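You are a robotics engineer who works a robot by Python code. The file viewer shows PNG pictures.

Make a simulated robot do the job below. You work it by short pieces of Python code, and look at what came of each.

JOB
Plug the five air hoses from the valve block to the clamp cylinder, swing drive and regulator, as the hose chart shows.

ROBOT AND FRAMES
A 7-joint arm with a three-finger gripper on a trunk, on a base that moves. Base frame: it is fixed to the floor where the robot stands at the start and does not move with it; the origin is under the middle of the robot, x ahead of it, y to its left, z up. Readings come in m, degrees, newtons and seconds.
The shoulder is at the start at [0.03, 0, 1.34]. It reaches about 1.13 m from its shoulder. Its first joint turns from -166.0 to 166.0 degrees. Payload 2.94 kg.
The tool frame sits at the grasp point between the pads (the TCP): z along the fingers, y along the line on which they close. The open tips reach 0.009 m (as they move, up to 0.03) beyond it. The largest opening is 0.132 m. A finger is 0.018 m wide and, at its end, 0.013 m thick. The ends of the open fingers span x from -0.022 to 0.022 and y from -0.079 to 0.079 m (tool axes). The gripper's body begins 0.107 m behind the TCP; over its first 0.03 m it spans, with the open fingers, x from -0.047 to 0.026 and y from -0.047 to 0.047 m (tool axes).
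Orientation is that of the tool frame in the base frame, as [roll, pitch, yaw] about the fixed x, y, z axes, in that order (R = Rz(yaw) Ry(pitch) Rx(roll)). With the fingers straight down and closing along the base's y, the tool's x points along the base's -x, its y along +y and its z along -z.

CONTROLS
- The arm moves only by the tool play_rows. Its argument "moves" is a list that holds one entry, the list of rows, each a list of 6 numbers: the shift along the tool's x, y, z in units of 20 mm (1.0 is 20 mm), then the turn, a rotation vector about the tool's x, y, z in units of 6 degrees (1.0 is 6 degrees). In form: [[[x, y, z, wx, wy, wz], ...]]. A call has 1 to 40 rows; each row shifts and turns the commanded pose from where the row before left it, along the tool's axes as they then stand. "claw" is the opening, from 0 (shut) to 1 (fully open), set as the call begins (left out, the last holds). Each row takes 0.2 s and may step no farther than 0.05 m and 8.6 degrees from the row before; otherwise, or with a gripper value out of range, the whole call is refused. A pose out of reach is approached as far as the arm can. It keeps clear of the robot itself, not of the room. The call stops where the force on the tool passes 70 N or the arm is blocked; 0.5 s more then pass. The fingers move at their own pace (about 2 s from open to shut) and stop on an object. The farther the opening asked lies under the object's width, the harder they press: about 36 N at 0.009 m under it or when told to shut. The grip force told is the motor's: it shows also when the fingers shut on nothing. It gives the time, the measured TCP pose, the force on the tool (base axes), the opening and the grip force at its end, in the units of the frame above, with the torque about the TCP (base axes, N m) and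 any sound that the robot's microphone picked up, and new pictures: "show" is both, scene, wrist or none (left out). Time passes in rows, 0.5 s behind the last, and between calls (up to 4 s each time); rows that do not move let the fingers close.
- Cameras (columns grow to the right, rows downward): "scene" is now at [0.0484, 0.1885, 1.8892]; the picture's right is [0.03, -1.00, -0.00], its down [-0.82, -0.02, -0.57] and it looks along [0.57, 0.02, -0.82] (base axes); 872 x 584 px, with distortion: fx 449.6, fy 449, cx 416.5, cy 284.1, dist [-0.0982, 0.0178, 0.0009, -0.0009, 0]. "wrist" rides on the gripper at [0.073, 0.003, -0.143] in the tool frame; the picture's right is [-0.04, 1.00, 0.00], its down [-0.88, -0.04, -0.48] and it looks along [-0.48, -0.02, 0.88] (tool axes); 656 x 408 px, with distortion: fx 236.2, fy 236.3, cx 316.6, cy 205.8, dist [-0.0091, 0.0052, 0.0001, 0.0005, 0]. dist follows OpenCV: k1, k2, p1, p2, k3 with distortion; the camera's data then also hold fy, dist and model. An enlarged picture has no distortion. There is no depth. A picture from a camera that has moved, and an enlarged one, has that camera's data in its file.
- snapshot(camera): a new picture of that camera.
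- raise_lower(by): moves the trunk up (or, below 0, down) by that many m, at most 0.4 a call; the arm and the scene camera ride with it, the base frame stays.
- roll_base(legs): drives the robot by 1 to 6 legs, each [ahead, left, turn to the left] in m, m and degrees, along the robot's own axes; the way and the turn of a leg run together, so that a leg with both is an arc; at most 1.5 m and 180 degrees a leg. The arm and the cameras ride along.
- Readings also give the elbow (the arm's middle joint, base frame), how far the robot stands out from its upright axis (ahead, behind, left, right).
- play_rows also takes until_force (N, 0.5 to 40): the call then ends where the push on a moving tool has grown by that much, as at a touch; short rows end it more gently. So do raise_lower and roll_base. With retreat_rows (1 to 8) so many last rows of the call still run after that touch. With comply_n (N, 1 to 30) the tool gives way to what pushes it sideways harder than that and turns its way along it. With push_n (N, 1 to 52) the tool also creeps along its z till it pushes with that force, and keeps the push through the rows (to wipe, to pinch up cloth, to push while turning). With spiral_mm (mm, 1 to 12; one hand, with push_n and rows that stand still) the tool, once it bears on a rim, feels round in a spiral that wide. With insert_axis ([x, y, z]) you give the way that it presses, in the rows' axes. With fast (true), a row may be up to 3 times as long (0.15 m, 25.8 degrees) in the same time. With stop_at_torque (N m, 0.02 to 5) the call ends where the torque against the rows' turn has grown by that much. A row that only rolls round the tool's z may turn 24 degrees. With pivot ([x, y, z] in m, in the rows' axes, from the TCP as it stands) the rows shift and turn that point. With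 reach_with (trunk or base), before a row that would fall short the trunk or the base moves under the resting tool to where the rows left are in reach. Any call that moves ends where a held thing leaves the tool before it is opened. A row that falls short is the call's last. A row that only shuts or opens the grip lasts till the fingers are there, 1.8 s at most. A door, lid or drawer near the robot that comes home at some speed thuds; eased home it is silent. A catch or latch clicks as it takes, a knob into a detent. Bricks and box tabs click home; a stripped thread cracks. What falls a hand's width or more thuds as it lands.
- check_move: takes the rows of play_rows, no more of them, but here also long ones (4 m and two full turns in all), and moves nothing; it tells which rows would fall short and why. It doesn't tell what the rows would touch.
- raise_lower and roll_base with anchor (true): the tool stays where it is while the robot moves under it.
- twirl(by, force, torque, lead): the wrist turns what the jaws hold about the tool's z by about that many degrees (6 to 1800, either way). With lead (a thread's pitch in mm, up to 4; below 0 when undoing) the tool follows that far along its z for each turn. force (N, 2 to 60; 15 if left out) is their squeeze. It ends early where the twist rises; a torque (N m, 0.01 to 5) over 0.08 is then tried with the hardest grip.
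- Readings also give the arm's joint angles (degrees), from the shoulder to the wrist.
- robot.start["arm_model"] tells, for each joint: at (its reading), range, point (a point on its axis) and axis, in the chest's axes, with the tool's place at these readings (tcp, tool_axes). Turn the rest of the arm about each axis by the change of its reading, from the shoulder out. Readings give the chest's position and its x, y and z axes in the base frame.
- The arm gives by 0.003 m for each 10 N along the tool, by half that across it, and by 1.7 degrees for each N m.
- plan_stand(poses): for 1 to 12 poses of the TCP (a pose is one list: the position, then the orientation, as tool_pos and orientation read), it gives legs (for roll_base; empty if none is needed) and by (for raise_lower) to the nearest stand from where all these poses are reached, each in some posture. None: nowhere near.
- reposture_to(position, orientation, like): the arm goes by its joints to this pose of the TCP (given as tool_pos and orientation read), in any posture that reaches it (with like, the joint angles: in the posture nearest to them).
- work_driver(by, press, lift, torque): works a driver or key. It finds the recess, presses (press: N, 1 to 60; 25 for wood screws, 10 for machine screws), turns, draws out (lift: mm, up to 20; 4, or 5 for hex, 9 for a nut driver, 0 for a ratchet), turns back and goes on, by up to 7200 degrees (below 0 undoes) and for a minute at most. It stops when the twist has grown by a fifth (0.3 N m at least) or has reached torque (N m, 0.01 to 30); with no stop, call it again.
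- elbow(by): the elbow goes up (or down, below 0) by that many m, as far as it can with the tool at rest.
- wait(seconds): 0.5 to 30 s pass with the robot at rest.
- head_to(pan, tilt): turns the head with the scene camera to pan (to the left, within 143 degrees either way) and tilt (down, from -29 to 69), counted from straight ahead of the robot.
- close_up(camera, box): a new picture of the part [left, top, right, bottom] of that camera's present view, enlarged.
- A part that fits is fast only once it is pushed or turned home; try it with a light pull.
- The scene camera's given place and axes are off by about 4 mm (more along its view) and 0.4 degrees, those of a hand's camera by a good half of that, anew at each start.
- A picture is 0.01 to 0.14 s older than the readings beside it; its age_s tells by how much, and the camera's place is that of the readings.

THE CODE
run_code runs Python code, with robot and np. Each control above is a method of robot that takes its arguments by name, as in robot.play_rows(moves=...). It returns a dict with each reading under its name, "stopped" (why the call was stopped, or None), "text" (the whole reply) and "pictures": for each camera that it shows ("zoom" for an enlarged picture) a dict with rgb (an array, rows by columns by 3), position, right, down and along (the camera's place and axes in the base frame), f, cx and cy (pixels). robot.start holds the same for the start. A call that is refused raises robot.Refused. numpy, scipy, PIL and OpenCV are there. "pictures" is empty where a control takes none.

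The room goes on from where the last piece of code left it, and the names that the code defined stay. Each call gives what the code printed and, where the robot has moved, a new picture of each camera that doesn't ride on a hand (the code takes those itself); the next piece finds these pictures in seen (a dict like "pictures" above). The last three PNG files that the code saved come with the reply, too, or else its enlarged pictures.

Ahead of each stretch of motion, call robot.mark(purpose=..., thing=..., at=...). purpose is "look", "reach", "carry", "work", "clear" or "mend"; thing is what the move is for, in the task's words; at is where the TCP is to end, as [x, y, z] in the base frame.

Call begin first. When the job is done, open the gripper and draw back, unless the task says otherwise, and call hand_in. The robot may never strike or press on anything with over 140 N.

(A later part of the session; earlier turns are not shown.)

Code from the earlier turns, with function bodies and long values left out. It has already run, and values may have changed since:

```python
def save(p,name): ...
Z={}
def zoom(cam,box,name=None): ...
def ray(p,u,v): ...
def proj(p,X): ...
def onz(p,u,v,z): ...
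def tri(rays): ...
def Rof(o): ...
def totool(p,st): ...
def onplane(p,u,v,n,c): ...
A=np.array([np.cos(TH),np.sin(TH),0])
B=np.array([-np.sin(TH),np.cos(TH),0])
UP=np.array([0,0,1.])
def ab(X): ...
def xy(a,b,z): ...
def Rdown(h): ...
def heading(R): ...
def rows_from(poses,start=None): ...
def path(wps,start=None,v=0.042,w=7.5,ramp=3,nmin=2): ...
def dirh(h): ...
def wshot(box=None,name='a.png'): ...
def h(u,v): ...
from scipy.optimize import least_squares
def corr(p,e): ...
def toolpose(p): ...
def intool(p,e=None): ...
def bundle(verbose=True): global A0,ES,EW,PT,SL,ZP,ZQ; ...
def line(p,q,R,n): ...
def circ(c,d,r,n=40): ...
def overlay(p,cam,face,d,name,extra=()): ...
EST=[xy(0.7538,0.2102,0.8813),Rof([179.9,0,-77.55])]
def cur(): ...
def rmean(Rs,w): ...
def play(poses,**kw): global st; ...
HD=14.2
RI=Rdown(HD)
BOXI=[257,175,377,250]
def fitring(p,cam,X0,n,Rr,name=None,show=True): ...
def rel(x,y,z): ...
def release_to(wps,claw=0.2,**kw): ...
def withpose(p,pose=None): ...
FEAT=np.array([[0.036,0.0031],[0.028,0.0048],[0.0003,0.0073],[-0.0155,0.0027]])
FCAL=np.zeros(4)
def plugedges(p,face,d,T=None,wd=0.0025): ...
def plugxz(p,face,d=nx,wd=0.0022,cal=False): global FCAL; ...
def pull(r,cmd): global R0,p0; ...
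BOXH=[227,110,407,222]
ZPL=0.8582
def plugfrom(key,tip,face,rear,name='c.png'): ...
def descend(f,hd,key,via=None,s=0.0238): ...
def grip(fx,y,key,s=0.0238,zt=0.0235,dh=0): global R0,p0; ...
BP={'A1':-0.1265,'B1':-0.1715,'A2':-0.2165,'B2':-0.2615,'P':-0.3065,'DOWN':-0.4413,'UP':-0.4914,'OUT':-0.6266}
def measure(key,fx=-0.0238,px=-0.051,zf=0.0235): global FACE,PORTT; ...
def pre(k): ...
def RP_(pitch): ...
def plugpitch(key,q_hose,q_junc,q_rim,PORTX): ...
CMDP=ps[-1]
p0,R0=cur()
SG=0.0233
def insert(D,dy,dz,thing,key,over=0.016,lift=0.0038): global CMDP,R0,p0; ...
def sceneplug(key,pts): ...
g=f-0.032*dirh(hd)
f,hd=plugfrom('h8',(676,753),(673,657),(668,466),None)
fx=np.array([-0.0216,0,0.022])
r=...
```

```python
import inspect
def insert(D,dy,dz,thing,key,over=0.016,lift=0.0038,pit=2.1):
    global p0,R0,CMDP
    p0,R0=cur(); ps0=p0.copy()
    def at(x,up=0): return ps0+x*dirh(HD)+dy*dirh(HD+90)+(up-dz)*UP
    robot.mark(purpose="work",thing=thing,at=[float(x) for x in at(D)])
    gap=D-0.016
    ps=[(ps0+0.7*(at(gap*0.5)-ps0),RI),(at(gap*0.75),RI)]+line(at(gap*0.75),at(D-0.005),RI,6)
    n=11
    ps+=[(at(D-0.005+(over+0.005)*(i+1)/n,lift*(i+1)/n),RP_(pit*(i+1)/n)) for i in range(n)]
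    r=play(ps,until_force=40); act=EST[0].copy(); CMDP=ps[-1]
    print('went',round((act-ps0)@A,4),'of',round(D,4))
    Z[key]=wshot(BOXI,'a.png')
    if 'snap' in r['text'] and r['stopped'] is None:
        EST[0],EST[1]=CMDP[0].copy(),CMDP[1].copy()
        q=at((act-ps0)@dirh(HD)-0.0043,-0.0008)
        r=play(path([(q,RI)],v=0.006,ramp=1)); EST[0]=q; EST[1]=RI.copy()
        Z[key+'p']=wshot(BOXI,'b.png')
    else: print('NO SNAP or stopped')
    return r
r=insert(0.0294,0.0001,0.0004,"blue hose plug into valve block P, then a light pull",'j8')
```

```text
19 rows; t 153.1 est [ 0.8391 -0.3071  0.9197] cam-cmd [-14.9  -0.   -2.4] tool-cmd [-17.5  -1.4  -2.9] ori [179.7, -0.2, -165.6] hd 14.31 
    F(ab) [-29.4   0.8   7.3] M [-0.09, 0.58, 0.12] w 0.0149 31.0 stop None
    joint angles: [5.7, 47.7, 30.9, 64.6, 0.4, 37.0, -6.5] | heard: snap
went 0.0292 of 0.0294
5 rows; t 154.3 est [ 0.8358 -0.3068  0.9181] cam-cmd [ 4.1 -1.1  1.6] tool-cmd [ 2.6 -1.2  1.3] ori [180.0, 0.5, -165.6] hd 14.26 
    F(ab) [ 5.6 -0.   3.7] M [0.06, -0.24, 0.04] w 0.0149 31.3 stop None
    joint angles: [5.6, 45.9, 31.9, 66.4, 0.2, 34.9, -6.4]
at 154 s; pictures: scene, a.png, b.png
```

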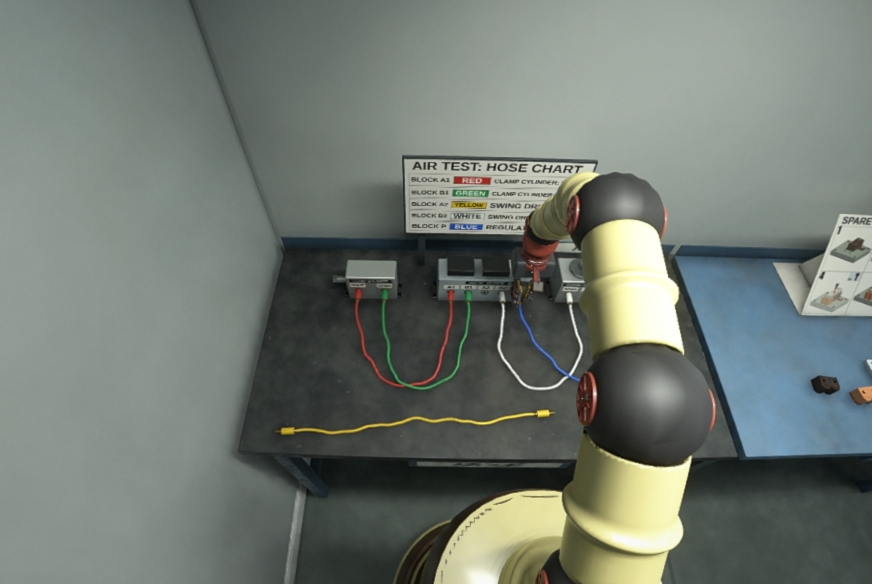

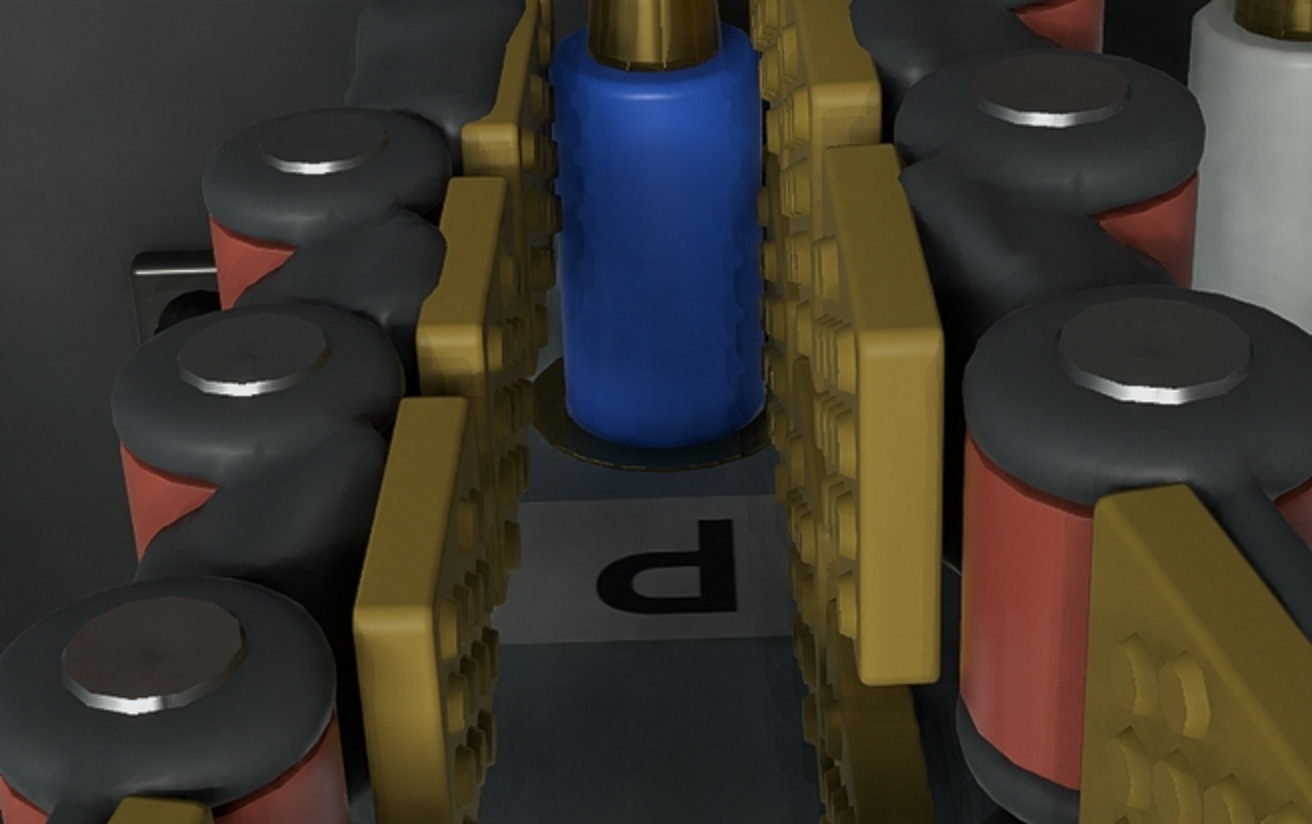

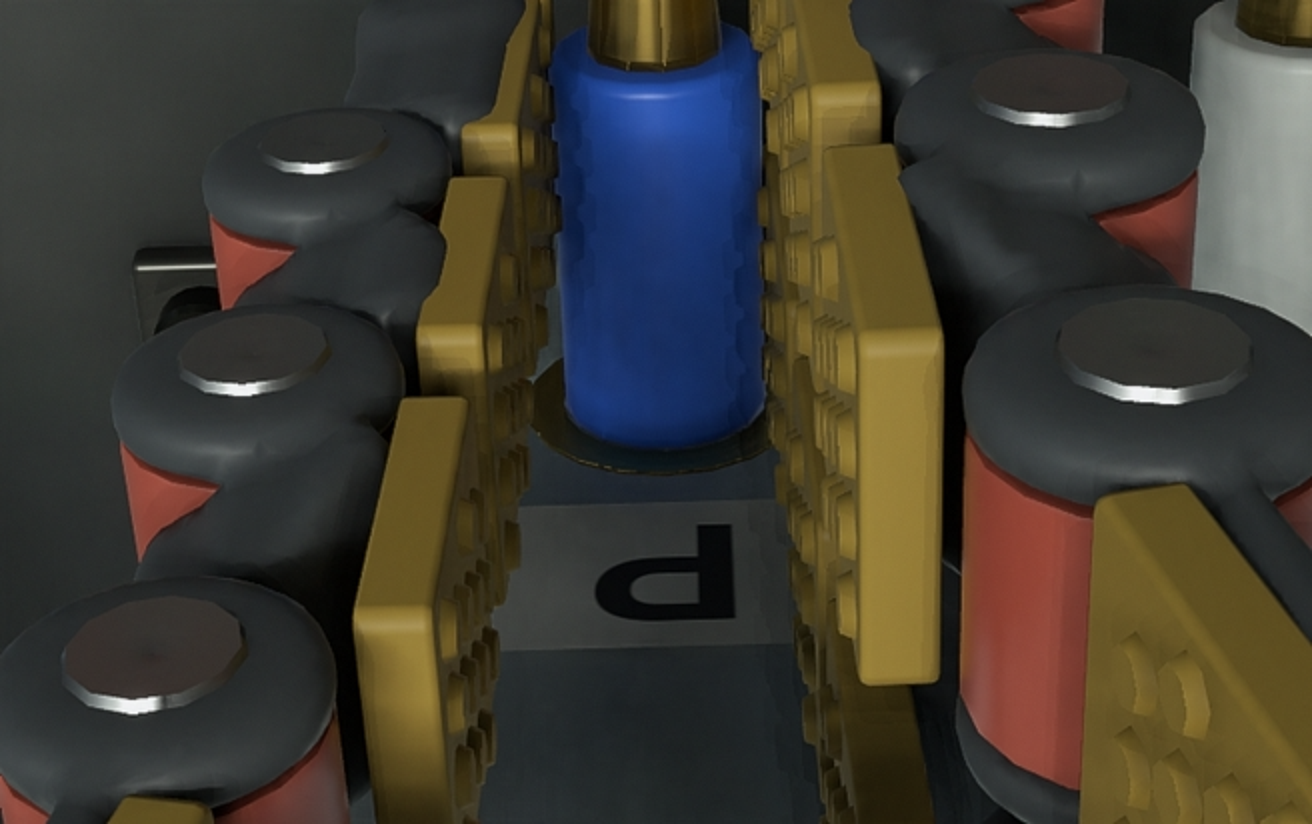

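```python
g=PT['yelR']-0.018*dirh(-71.4); g[2]=0.922
robot.mark(purpose="clear",thing="blue plug in P",at=[float(x) for x in xy(0.82,-0.307,0.955)])
robot.mark(purpose="reach",thing="yellow hose, right plug",at=[float(g[0]),float(g[1]),0.882])
r=release_to([(xy(0.77,-0.309,0.962),Rdown(2)),(g+UP*0.028+0.04*A,Rdown(-60)),(g,Rdown(-71.4))])
Z['h9f']=wshot(None,'a.png'); Z['h9']=wshot(BOXH,'b.png')
```

```text
15 rows; t 159.3 est [ 0.5467 -0.3208  0.9227] cam-cmd [1.8 0.5 2.1] tool-cmd [-0.9 -1.4  2.5] ori [179.9, -0.1, 108.4] hd -71.46 
    F(ab) [-1.   0.   0.5] M [0.0, -0.01, 0.03] w 0.0268 0.0 stop None
    joint angles: [12.1, 17.1, 51.1, 104.4, 1.2, 7.2, 72.2]
at 159 s; pictures: scene, a.png, b.png
```

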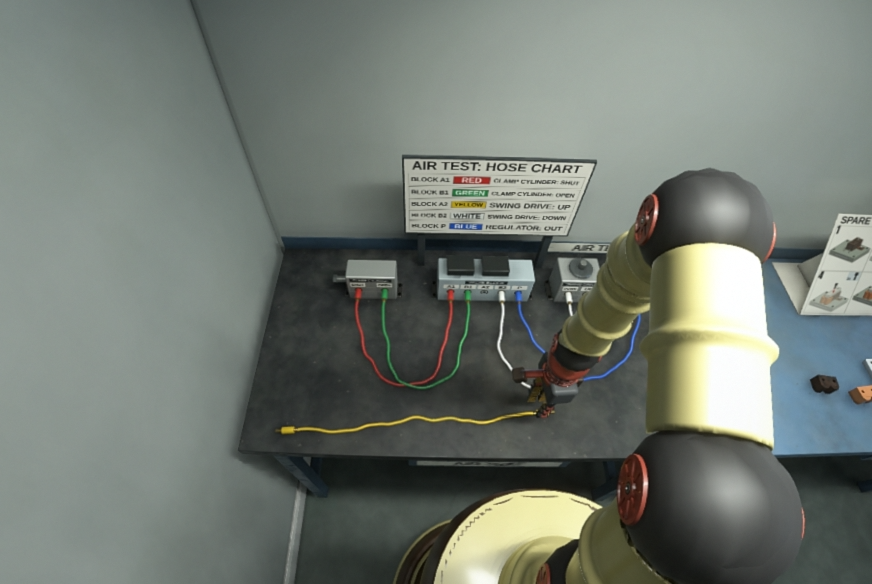

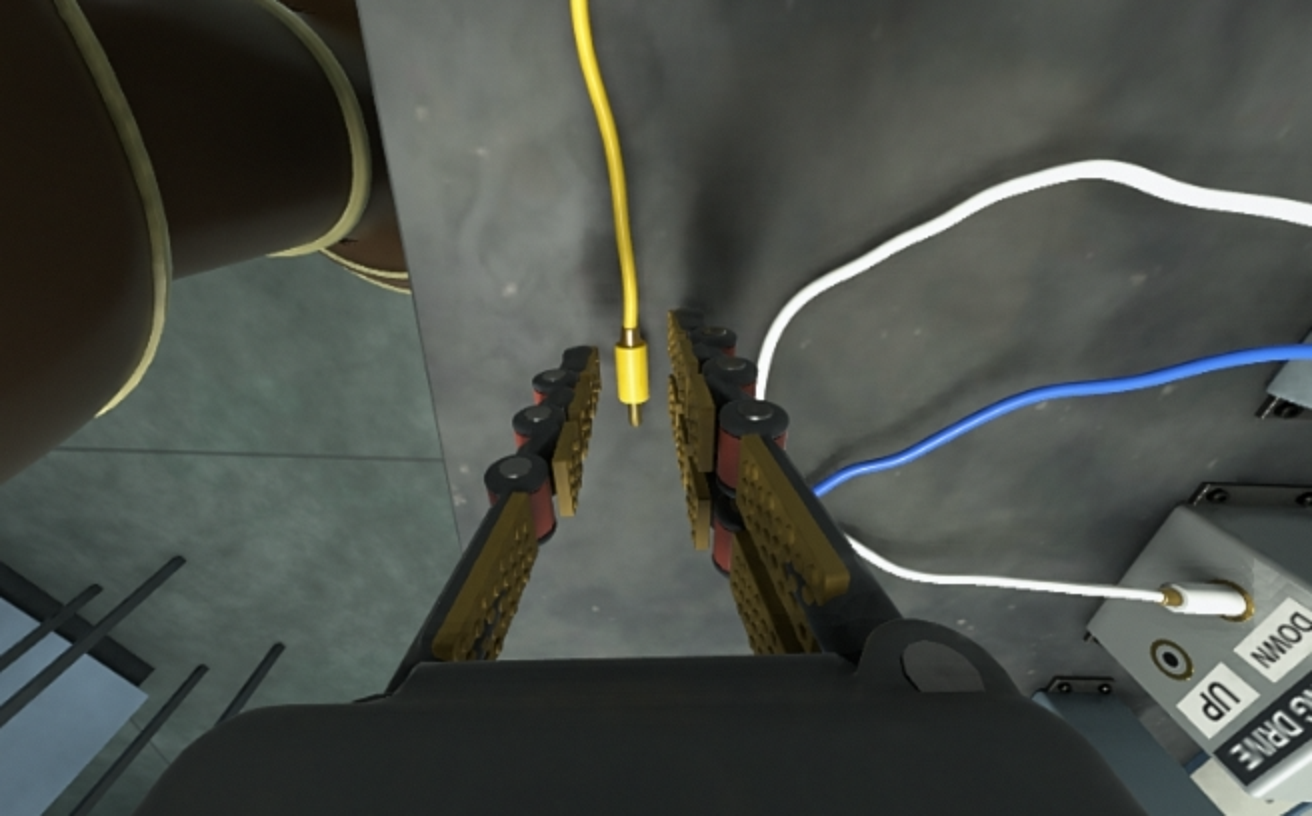

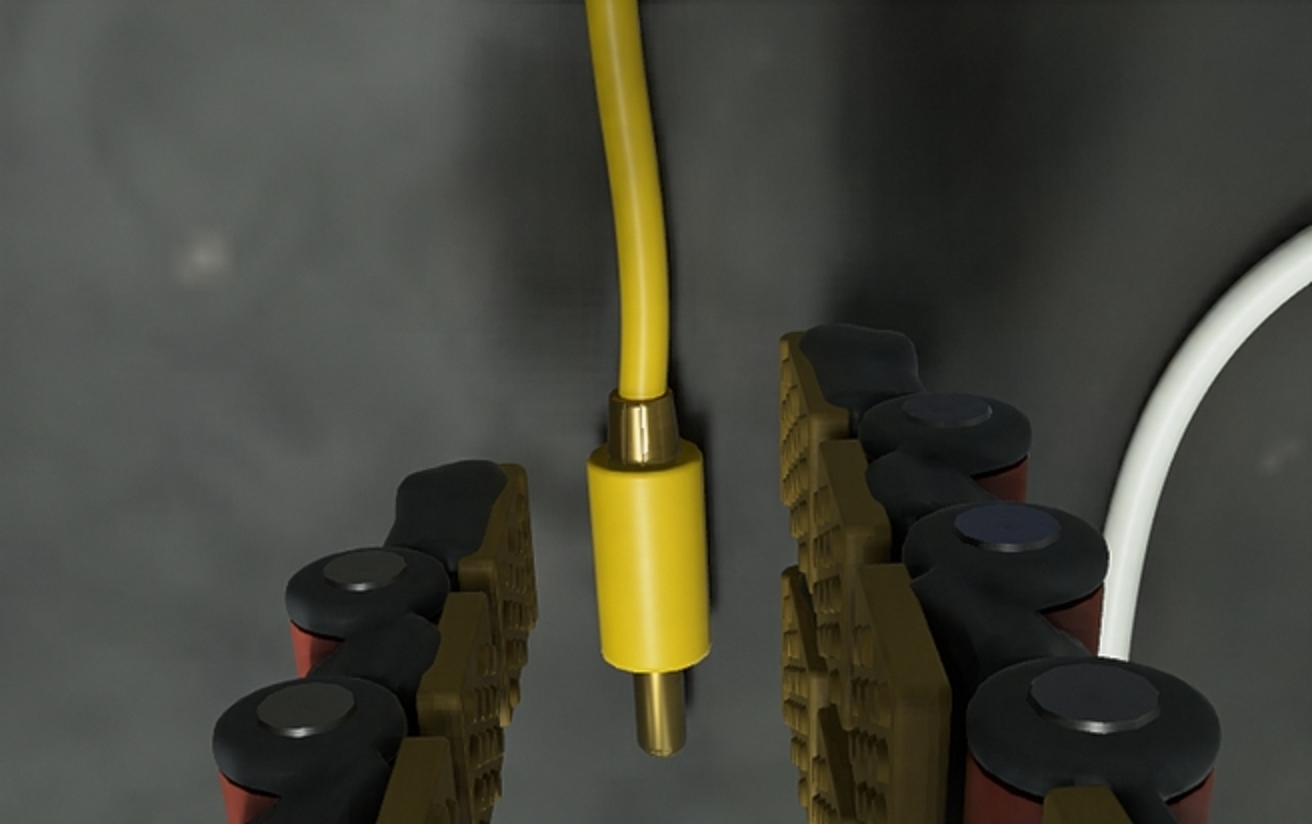

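```python
EST[0][2]+=0.0008
f,hd=plugfrom('h9',(662,743),(656,649),(644,459),None)
fx=descend(f,hd,'g9',s=SG+0.0015)
```

```text
face [ 0.5479 -0.3532  0.8582] hd -70.4 len 0.042
5 rows; t 160.8 est [ 0.5451 -0.3287  0.8811] cam-cmd [-0.3  0.5 -1. ] tool-cmd [-2.1 -1.2 -1.7] ori [179.9, -0.2, 109.7] hd -70.38 
    F(ab) [-0.3 -0.2  0. ] M [-0.03, 0.0, 0.01] w 0.0268 0.0 stop None
    joint angles: [13.5, 22.5, 53.6, 100.1, 3.2, 3.6, 67.5]
plug face [-0.0246  0.      0.0235] res(0.1mm) [ 4.  -4.2 -1.   1. ]
at 161 s; pictures: scene, b.png
```

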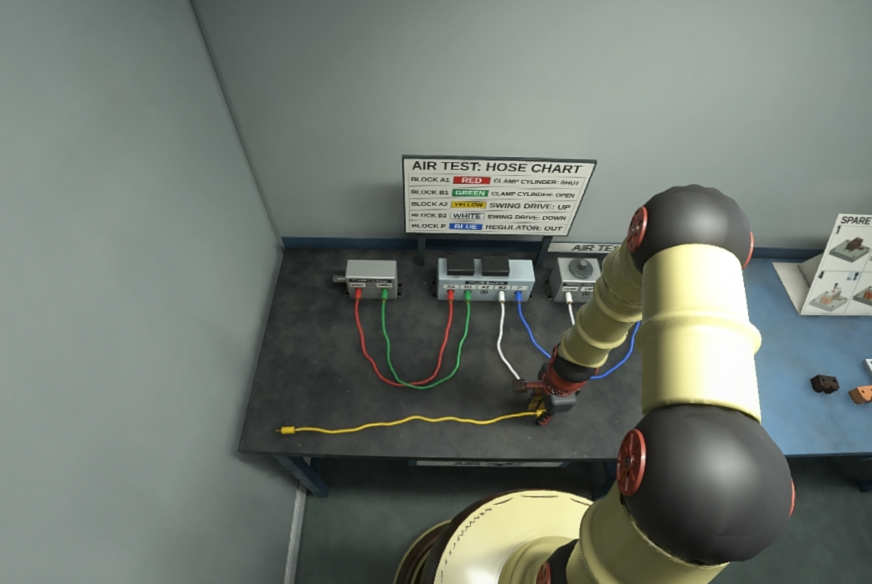

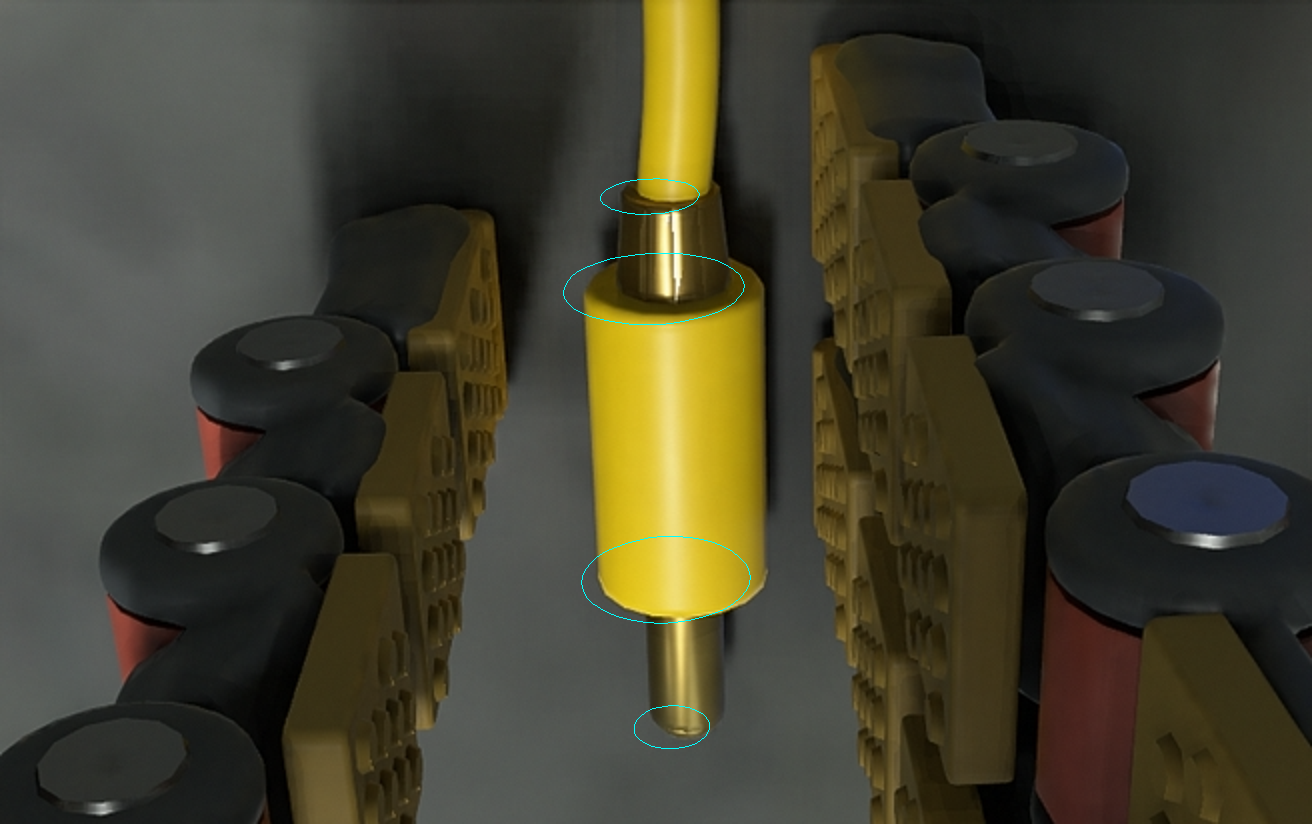

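```python
def manualxz(key,qs):
    T=intool(Z[key]); rs=[ray(T,*h(*q)) for q in qs]
    def res(x): return np.array([(o[0]+e[0]*(x[1]-hh-o[2])/e[2])-(x[0]+s) for (o,e),(s,hh) in zip(rs,FEAT)])-FCAL
    s=least_squares(lambda x:res(x)*1e4,[-0.023,0.023],x_scale=1e-3); print(s.x,s.fun.round(1)); return np.array([s.x[0],0,s.x[1]])
manualxz('g1c',[(655,186),(655,287),(665,602),(670,723)])
fx=manualxz('g9',[(675,201),(675,303),(682,618),(686,739)])
r=grip(fx,0.0016,'g9c',s=SG,zt=0.0226)
assert 0.0135<r['grip_width']<0.0155
BP['UP']=-0.4912
robot.mark(purpose="carry",thing="yellow hose plug to swing drive UP",at=[float(x) for x in pre('UP')+0.028*A])
r=play(path([(xy(0.55,-0.355,0.935),Rdown(-67)),(xy(0.66,-0.475,0.975),Rdown(-25)),(xy(0.772,-0.495,0.943),Rdown(9)),(pre('UP')+0.001*A,RI)],v=0.03))
measure('i9',fx=-SG,zf=0.0226)
```

```text
[-0.0218  0.0216] [ 1.  -1.3  0.2  0.1]
[-0.0226  0.0202] [ 1.2 -1.6  0.4 -0. ]
4 rows; t 161.7 est [ 0.5463 -0.328   0.882 ] cam-cmd [-0.1 -0.4 -0.7] tool-cmd [-2.7 -0.6  0.3] ori [-180.0, -0.2, 109.7] hd -70.37 
    F(ab) [-0.7 -0.7 -0.2] M [-0.01, -0.02, 0.01] w 0.0147 29.4 stop None
    mean force: [-0.16, -0.23, 0.07] | joint angles: [13.2, 22.6, 53.2, 100.2, 2.4, 3.8, 68.5]
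plug face [-0.0236  0.      0.0213] res(0.1mm) [ 0.9 -2.1  0.3 -0. ]
17 rows; t 166.2 est [ 0.8118 -0.4913  0.9176] cam-cmd [ 1.9  1.1 -2.5] tool-cmd [ 0.4 -1.7 -3.4] ori [-179.9, -0.2, -165.6] hd 14.25 
    F(ab) [ 0.9 -0.4 -0.8] M [-0.01, 0.01, -0.01] w 0.0147 29.2 stop None
    joint angles: [21.2, 49.2, 29.8, 62.8, -0.2, 38.0, -21.5]
plug face [-0.0241  0.      0.0226] res(0.1mm) [-2.8  2.7  0.7 -0.7]
hole [-0.051  -0.0006  0.0224] [  76   44 2683]
ring [-0.0501 -0.0006  0.0209] n 57 rms(0.1mm) 0.79
port-face [-25.9393  -0.5826  -1.6979] port abs [ 0.8619 -0.4917  0.8966]
at 166 s; pictures: scene, c.png, a.png, b.png
```

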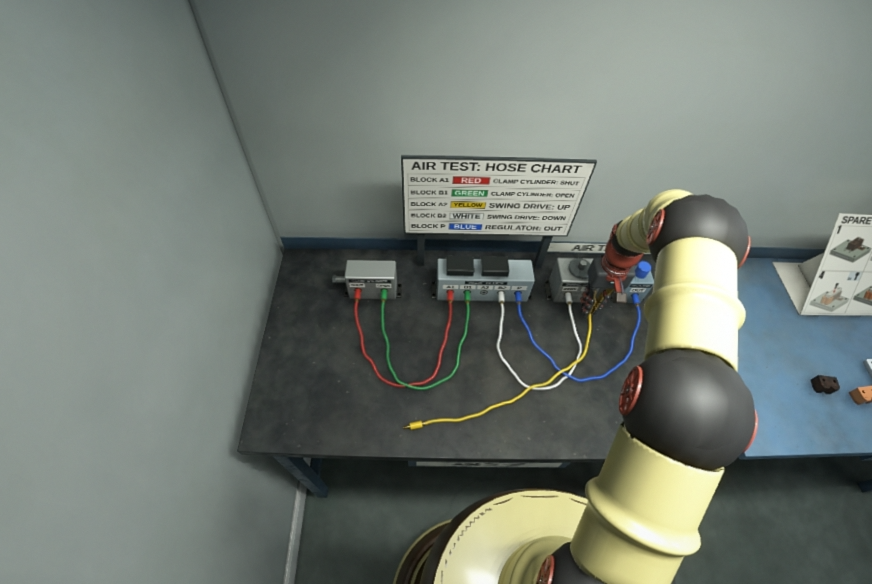

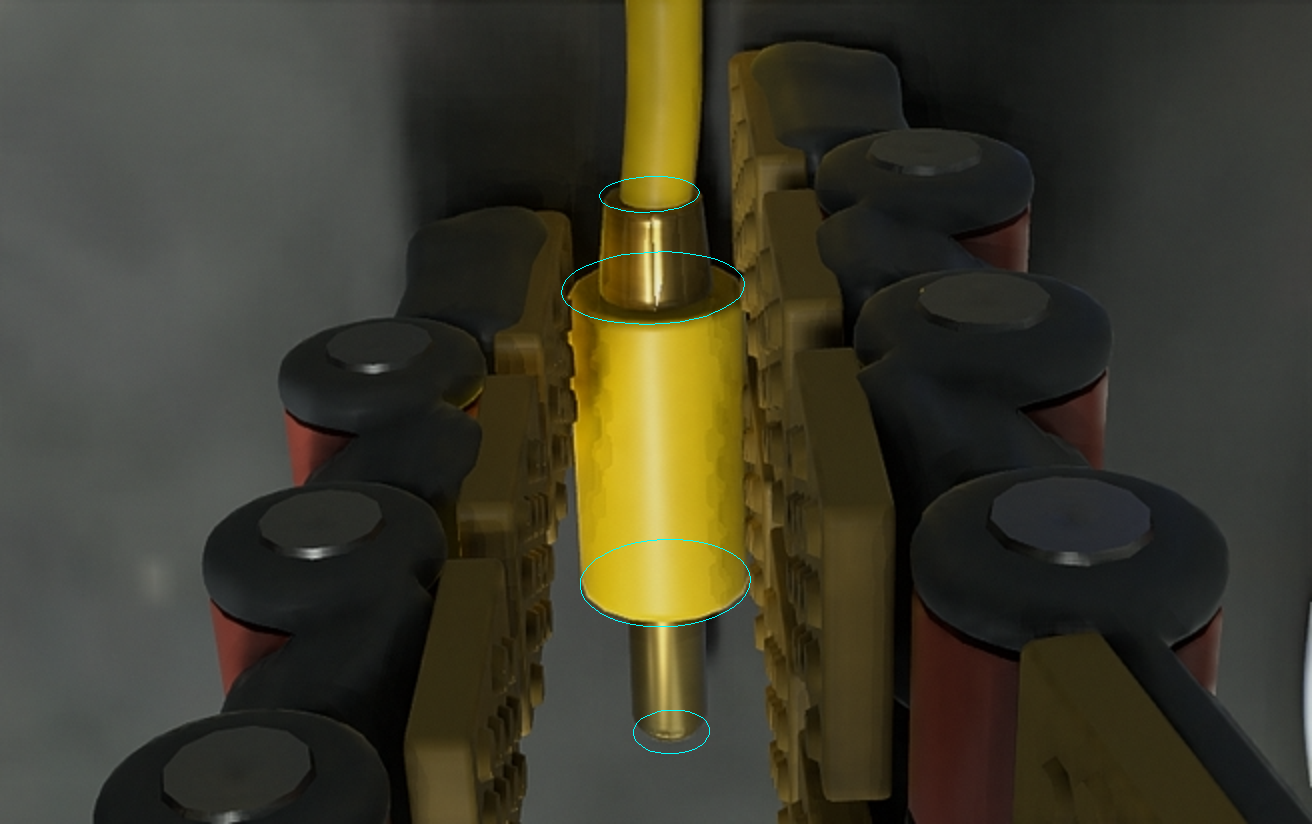

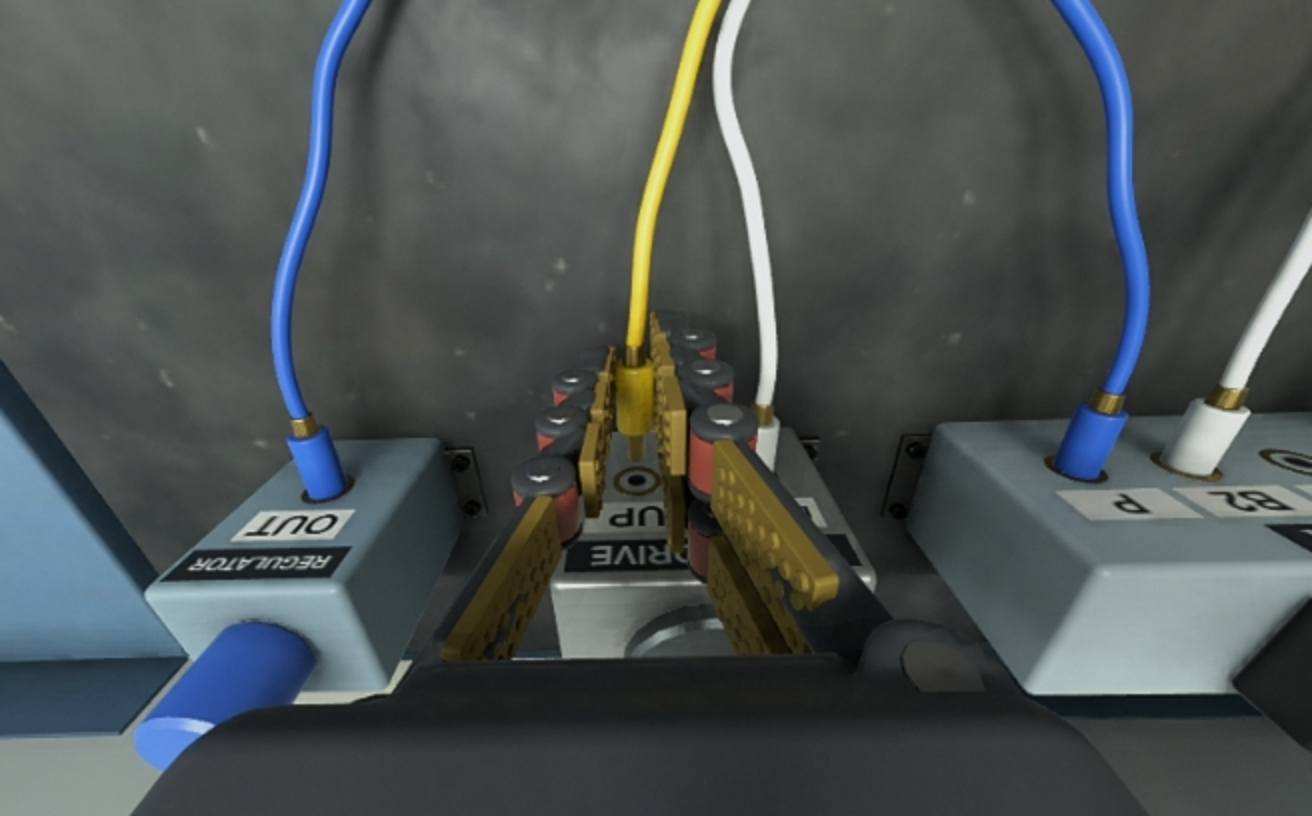

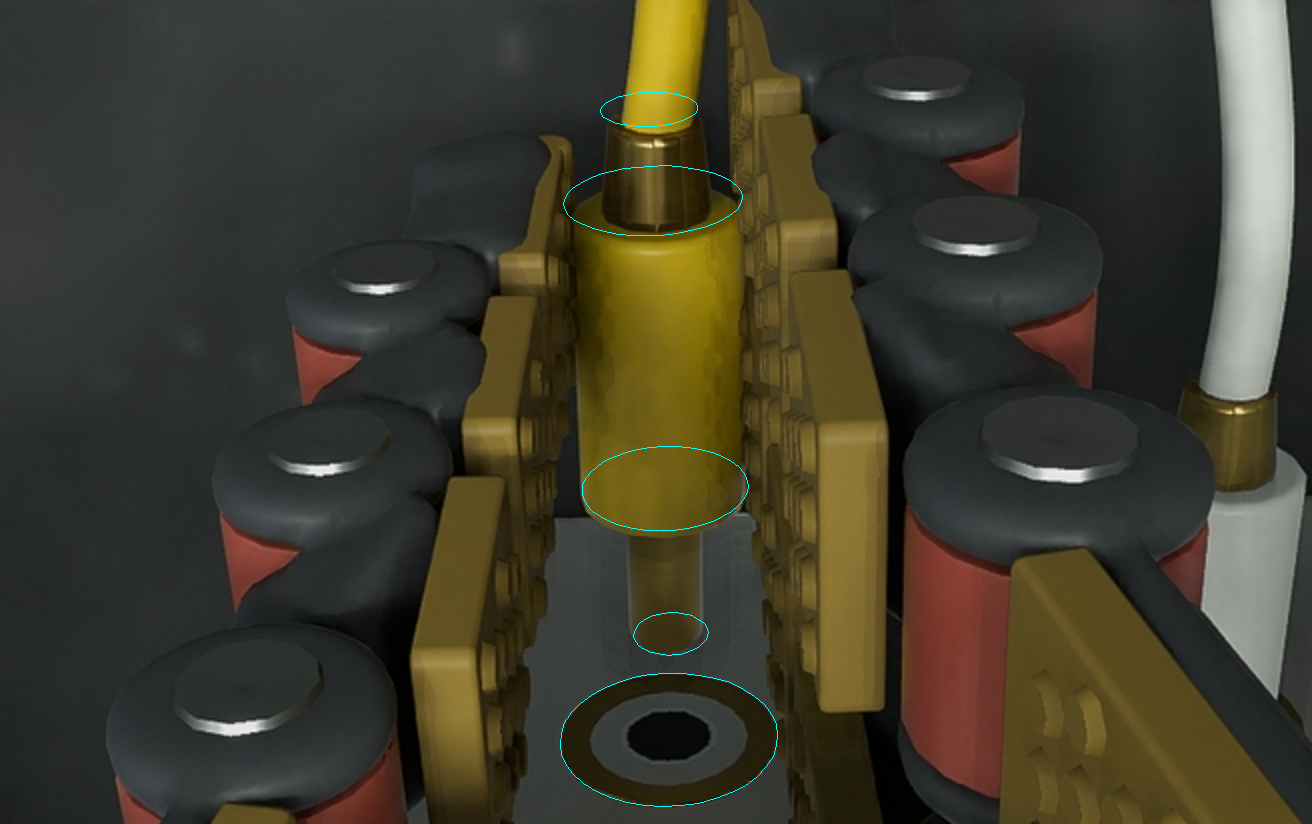

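```python
EST[0][2]=0.916
r=insert(0.026,-0.0002,-0.0019,"yellow hose plug into swing drive UP, then a light pull",'j9')
Z['sx']=zoom('scene',[385,395,475,455],'c.png')
```

```text
19 rows; t 170.3 est [ 0.8388 -0.491   0.919 ] cam-cmd [-13.9   1.4  -2.6] tool-cmd [-16.1  -0.6  -2.8] ori [179.8, -0.4, -166.1] hd 14.0 
    F(ab) [-28.9  -4.1   3.1] M [-0.25, 0.68, 0.02] w 0.0147 28.3 stop None
    joint angles: [20.2, 53.9, 26.6, 57.4, -0.1, 42.4, -20.2] | heard: snap
went 0.027 of 0.026
4 rows; t 171.4 est [ 0.8357 -0.4914  0.9175] cam-cmd [4.7 0.8 1.4] tool-cmd [ 2.9 -0.5  1.4] ori [-179.8, 0.3, -166.0] hd 14.13 
    F(ab) [ 6.7 -0.7 -2.9] M [0.0, -0.02, -0.06] w 0.0147 28.8 stop None
    joint angles: [20.5, 51.7, 27.8, 59.6, 0.0, 40.1, -20.7]
at 171 s; pictures: scene, a.png, b.png, c.png
```

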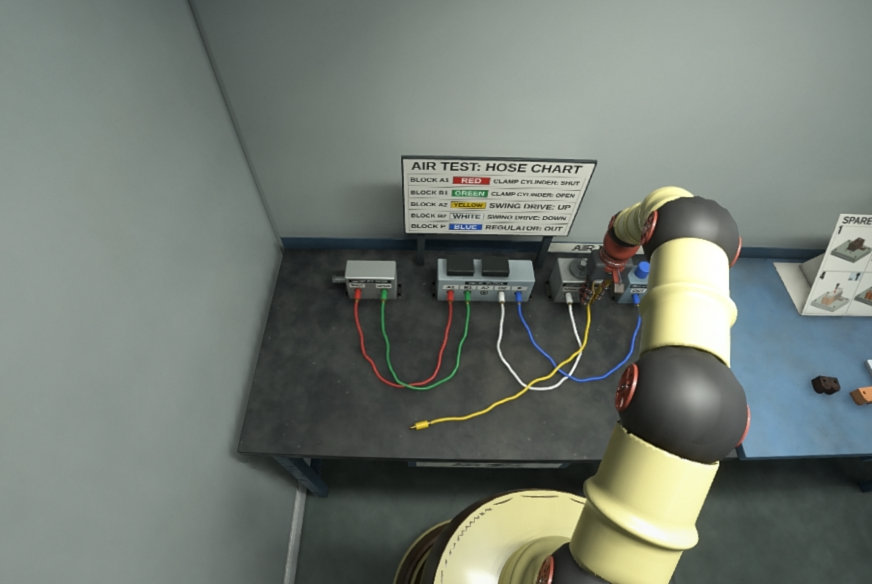

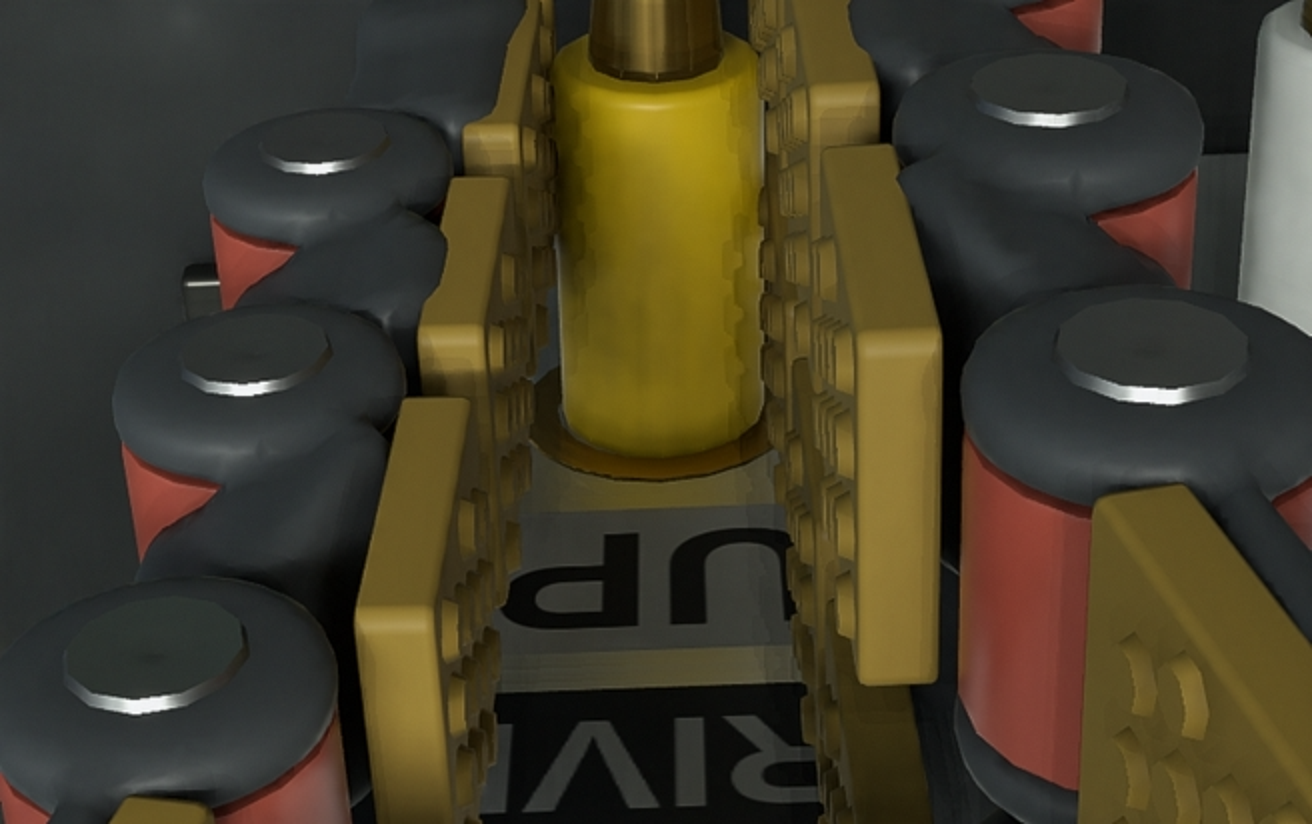

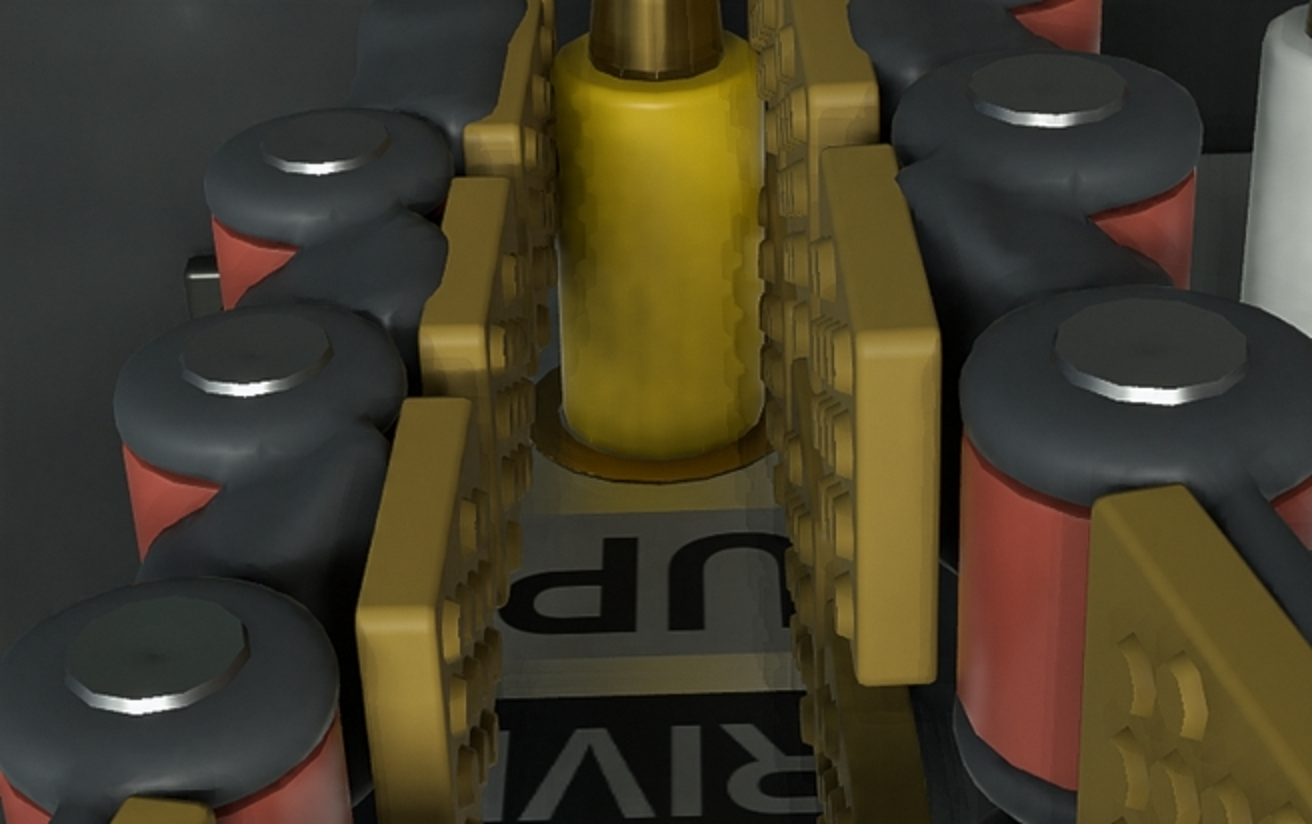

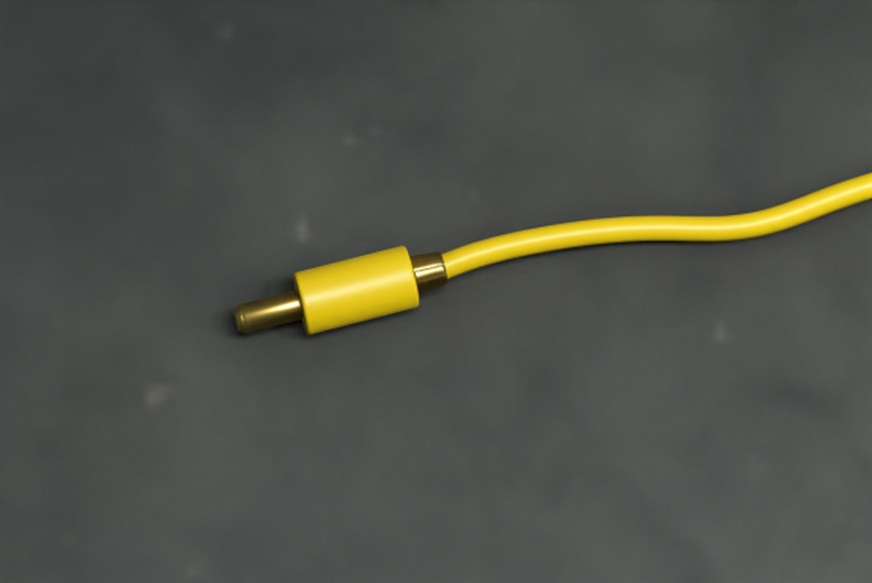

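```python
f,hd=sceneplug('sx',[(237,320),(302,303),(411,276)])
g=f-0.031*dirh(hd); g[2]=0.922
wps=[(xy(0.78,-0.44,0.968),Rdown(24)),(g+UP*0.03+0.025*A-0.045*B,Rdown(hd-8)),(g,Rdown(hd))]
ck=robot.check_move(moves=[rows_from(path(wps+[(g-0.04*UP,Rdown(hd))]))])['text']; print(ck)
assert 'every row' in ck
robot.mark(purpose="clear",thing="yellow plug in UP",at=[float(x) for x in xy(0.82,-0.491,0.955)])
robot.mark(purpose="reach",thing="yellow hose, left plug",at=[float(g[0]),float(g[1]),0.882])
r=release_to(wps)
Z['h10f']=wshot(None,'a.png'); Z['h10']=wshot(BOXH,'b.png')
```

```text
[ 0.5134 -0.0435  0.8582] 119.6414560312797
every row is in reach
19 rows; t 177.4 est [ 0.5216 -0.0729  0.9224] cam-cmd [-0.1  1.5  2.3] tool-cmd [-1.1  1.7  0.5] ori [179.8, 0.0, -60.5] hd 119.6 
    F(ab) [ 0.5  0.3 -1. ] M [0.01, 0.06, -0.02] w 0.0264 0.1 stop None
    joint angles: [-25.5, 17.4, 51.0, 103.8, 0.3, 7.7, -80.6]
at 177 s; pictures: scene, a.png, b.png
```

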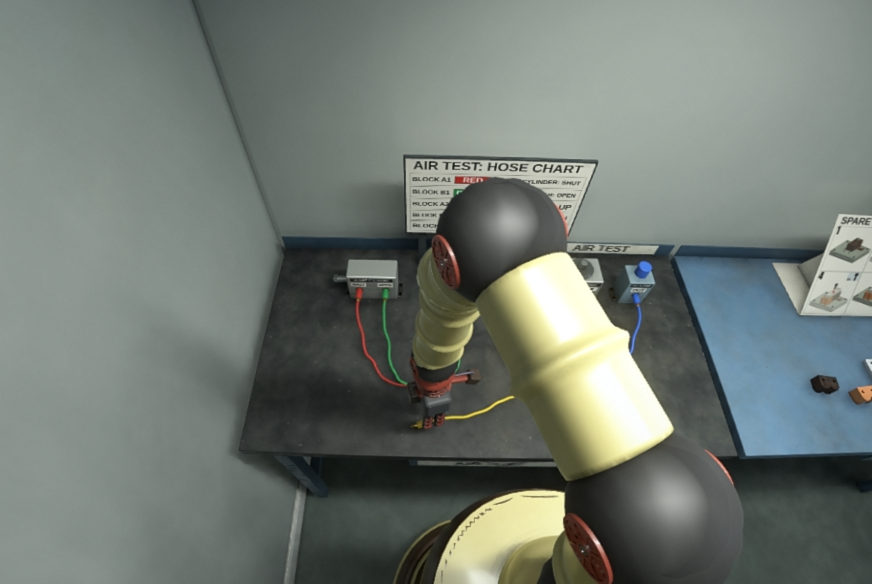

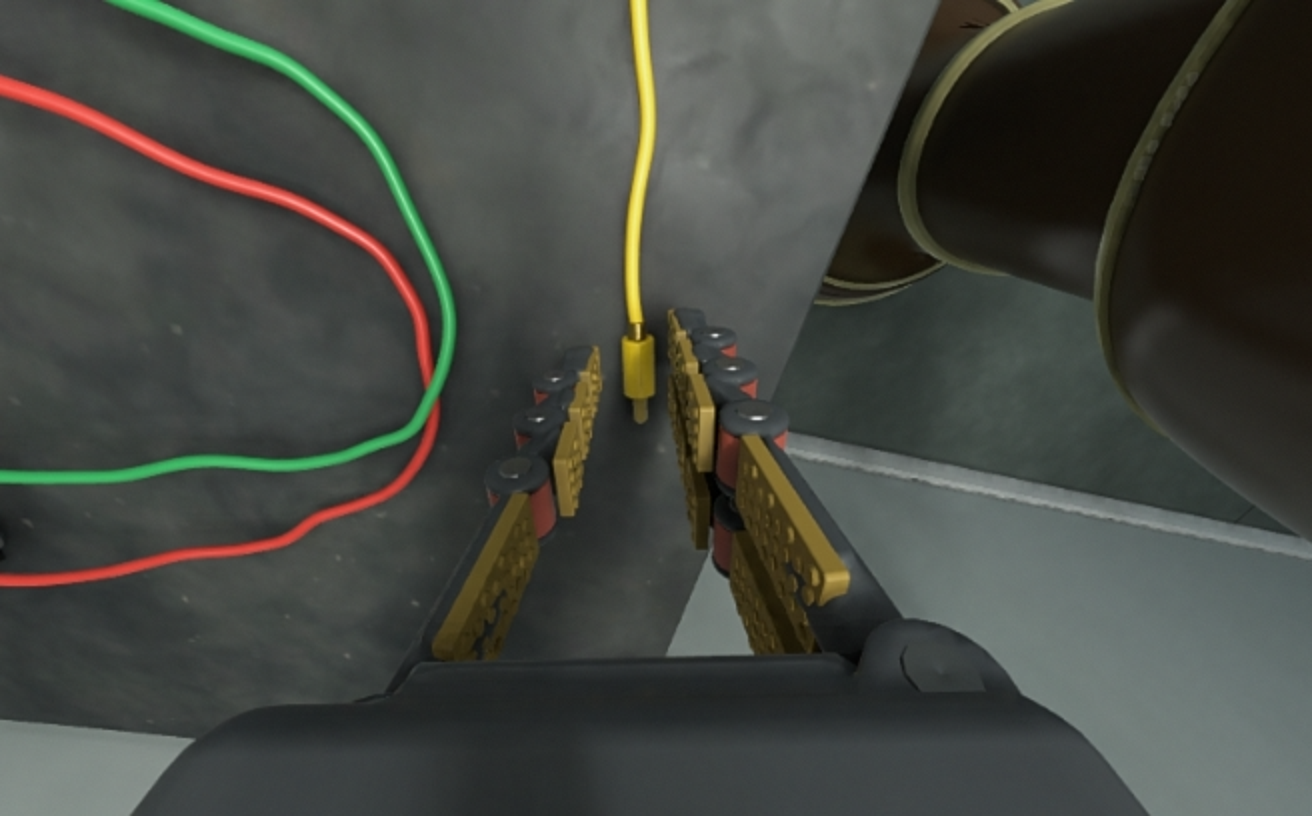

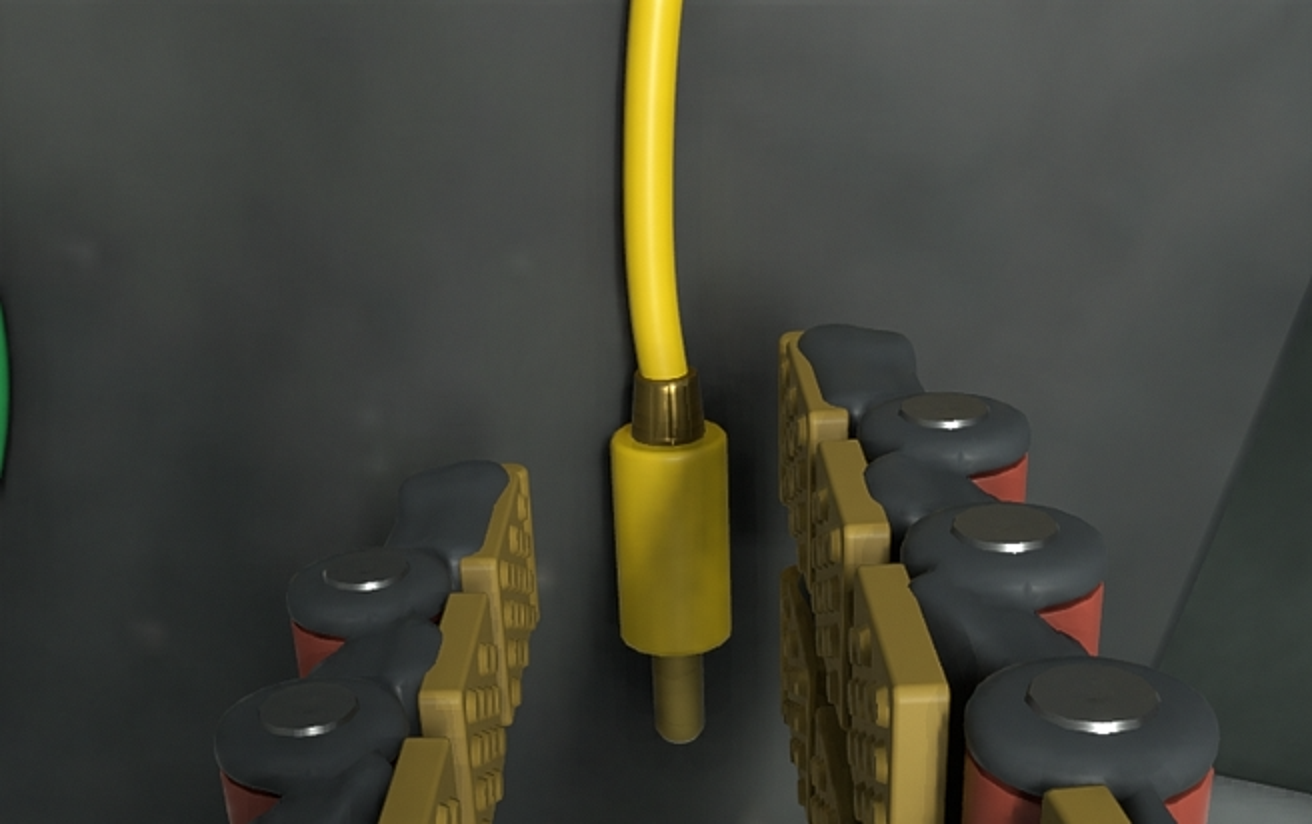

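```python
f,hd=plugfrom('h10',(680,730),(676,633),(669,439),None)
fx=descend(f,hd,'g10',s=SG+0.0015)
```

```text
face [ 0.5122 -0.0448  0.8582] hd 119.7 len 0.0424
5 rows; t 178.9 est [ 0.5185 -0.0687  0.8817] cam-cmd [-0.6  0.1  0.9] tool-cmd [-2.  -0.2  0.6] ori [179.8, 0.0, -60.5] hd 119.63 
    F(ab) [-0.5  0.5  0.1] M [0.04, 0.01, 0.01] w 0.0264 0.1 stop None
    joint angles: [-26.2, 22.6, 53.1, 100.0, 0.4, 4.3, -80.0]
plug face [-0.0249  0.      0.0243] res(0.1mm) [-1.7  1.8  0.6 -0.6]
at 179 s; pictures: scene, b.png
```

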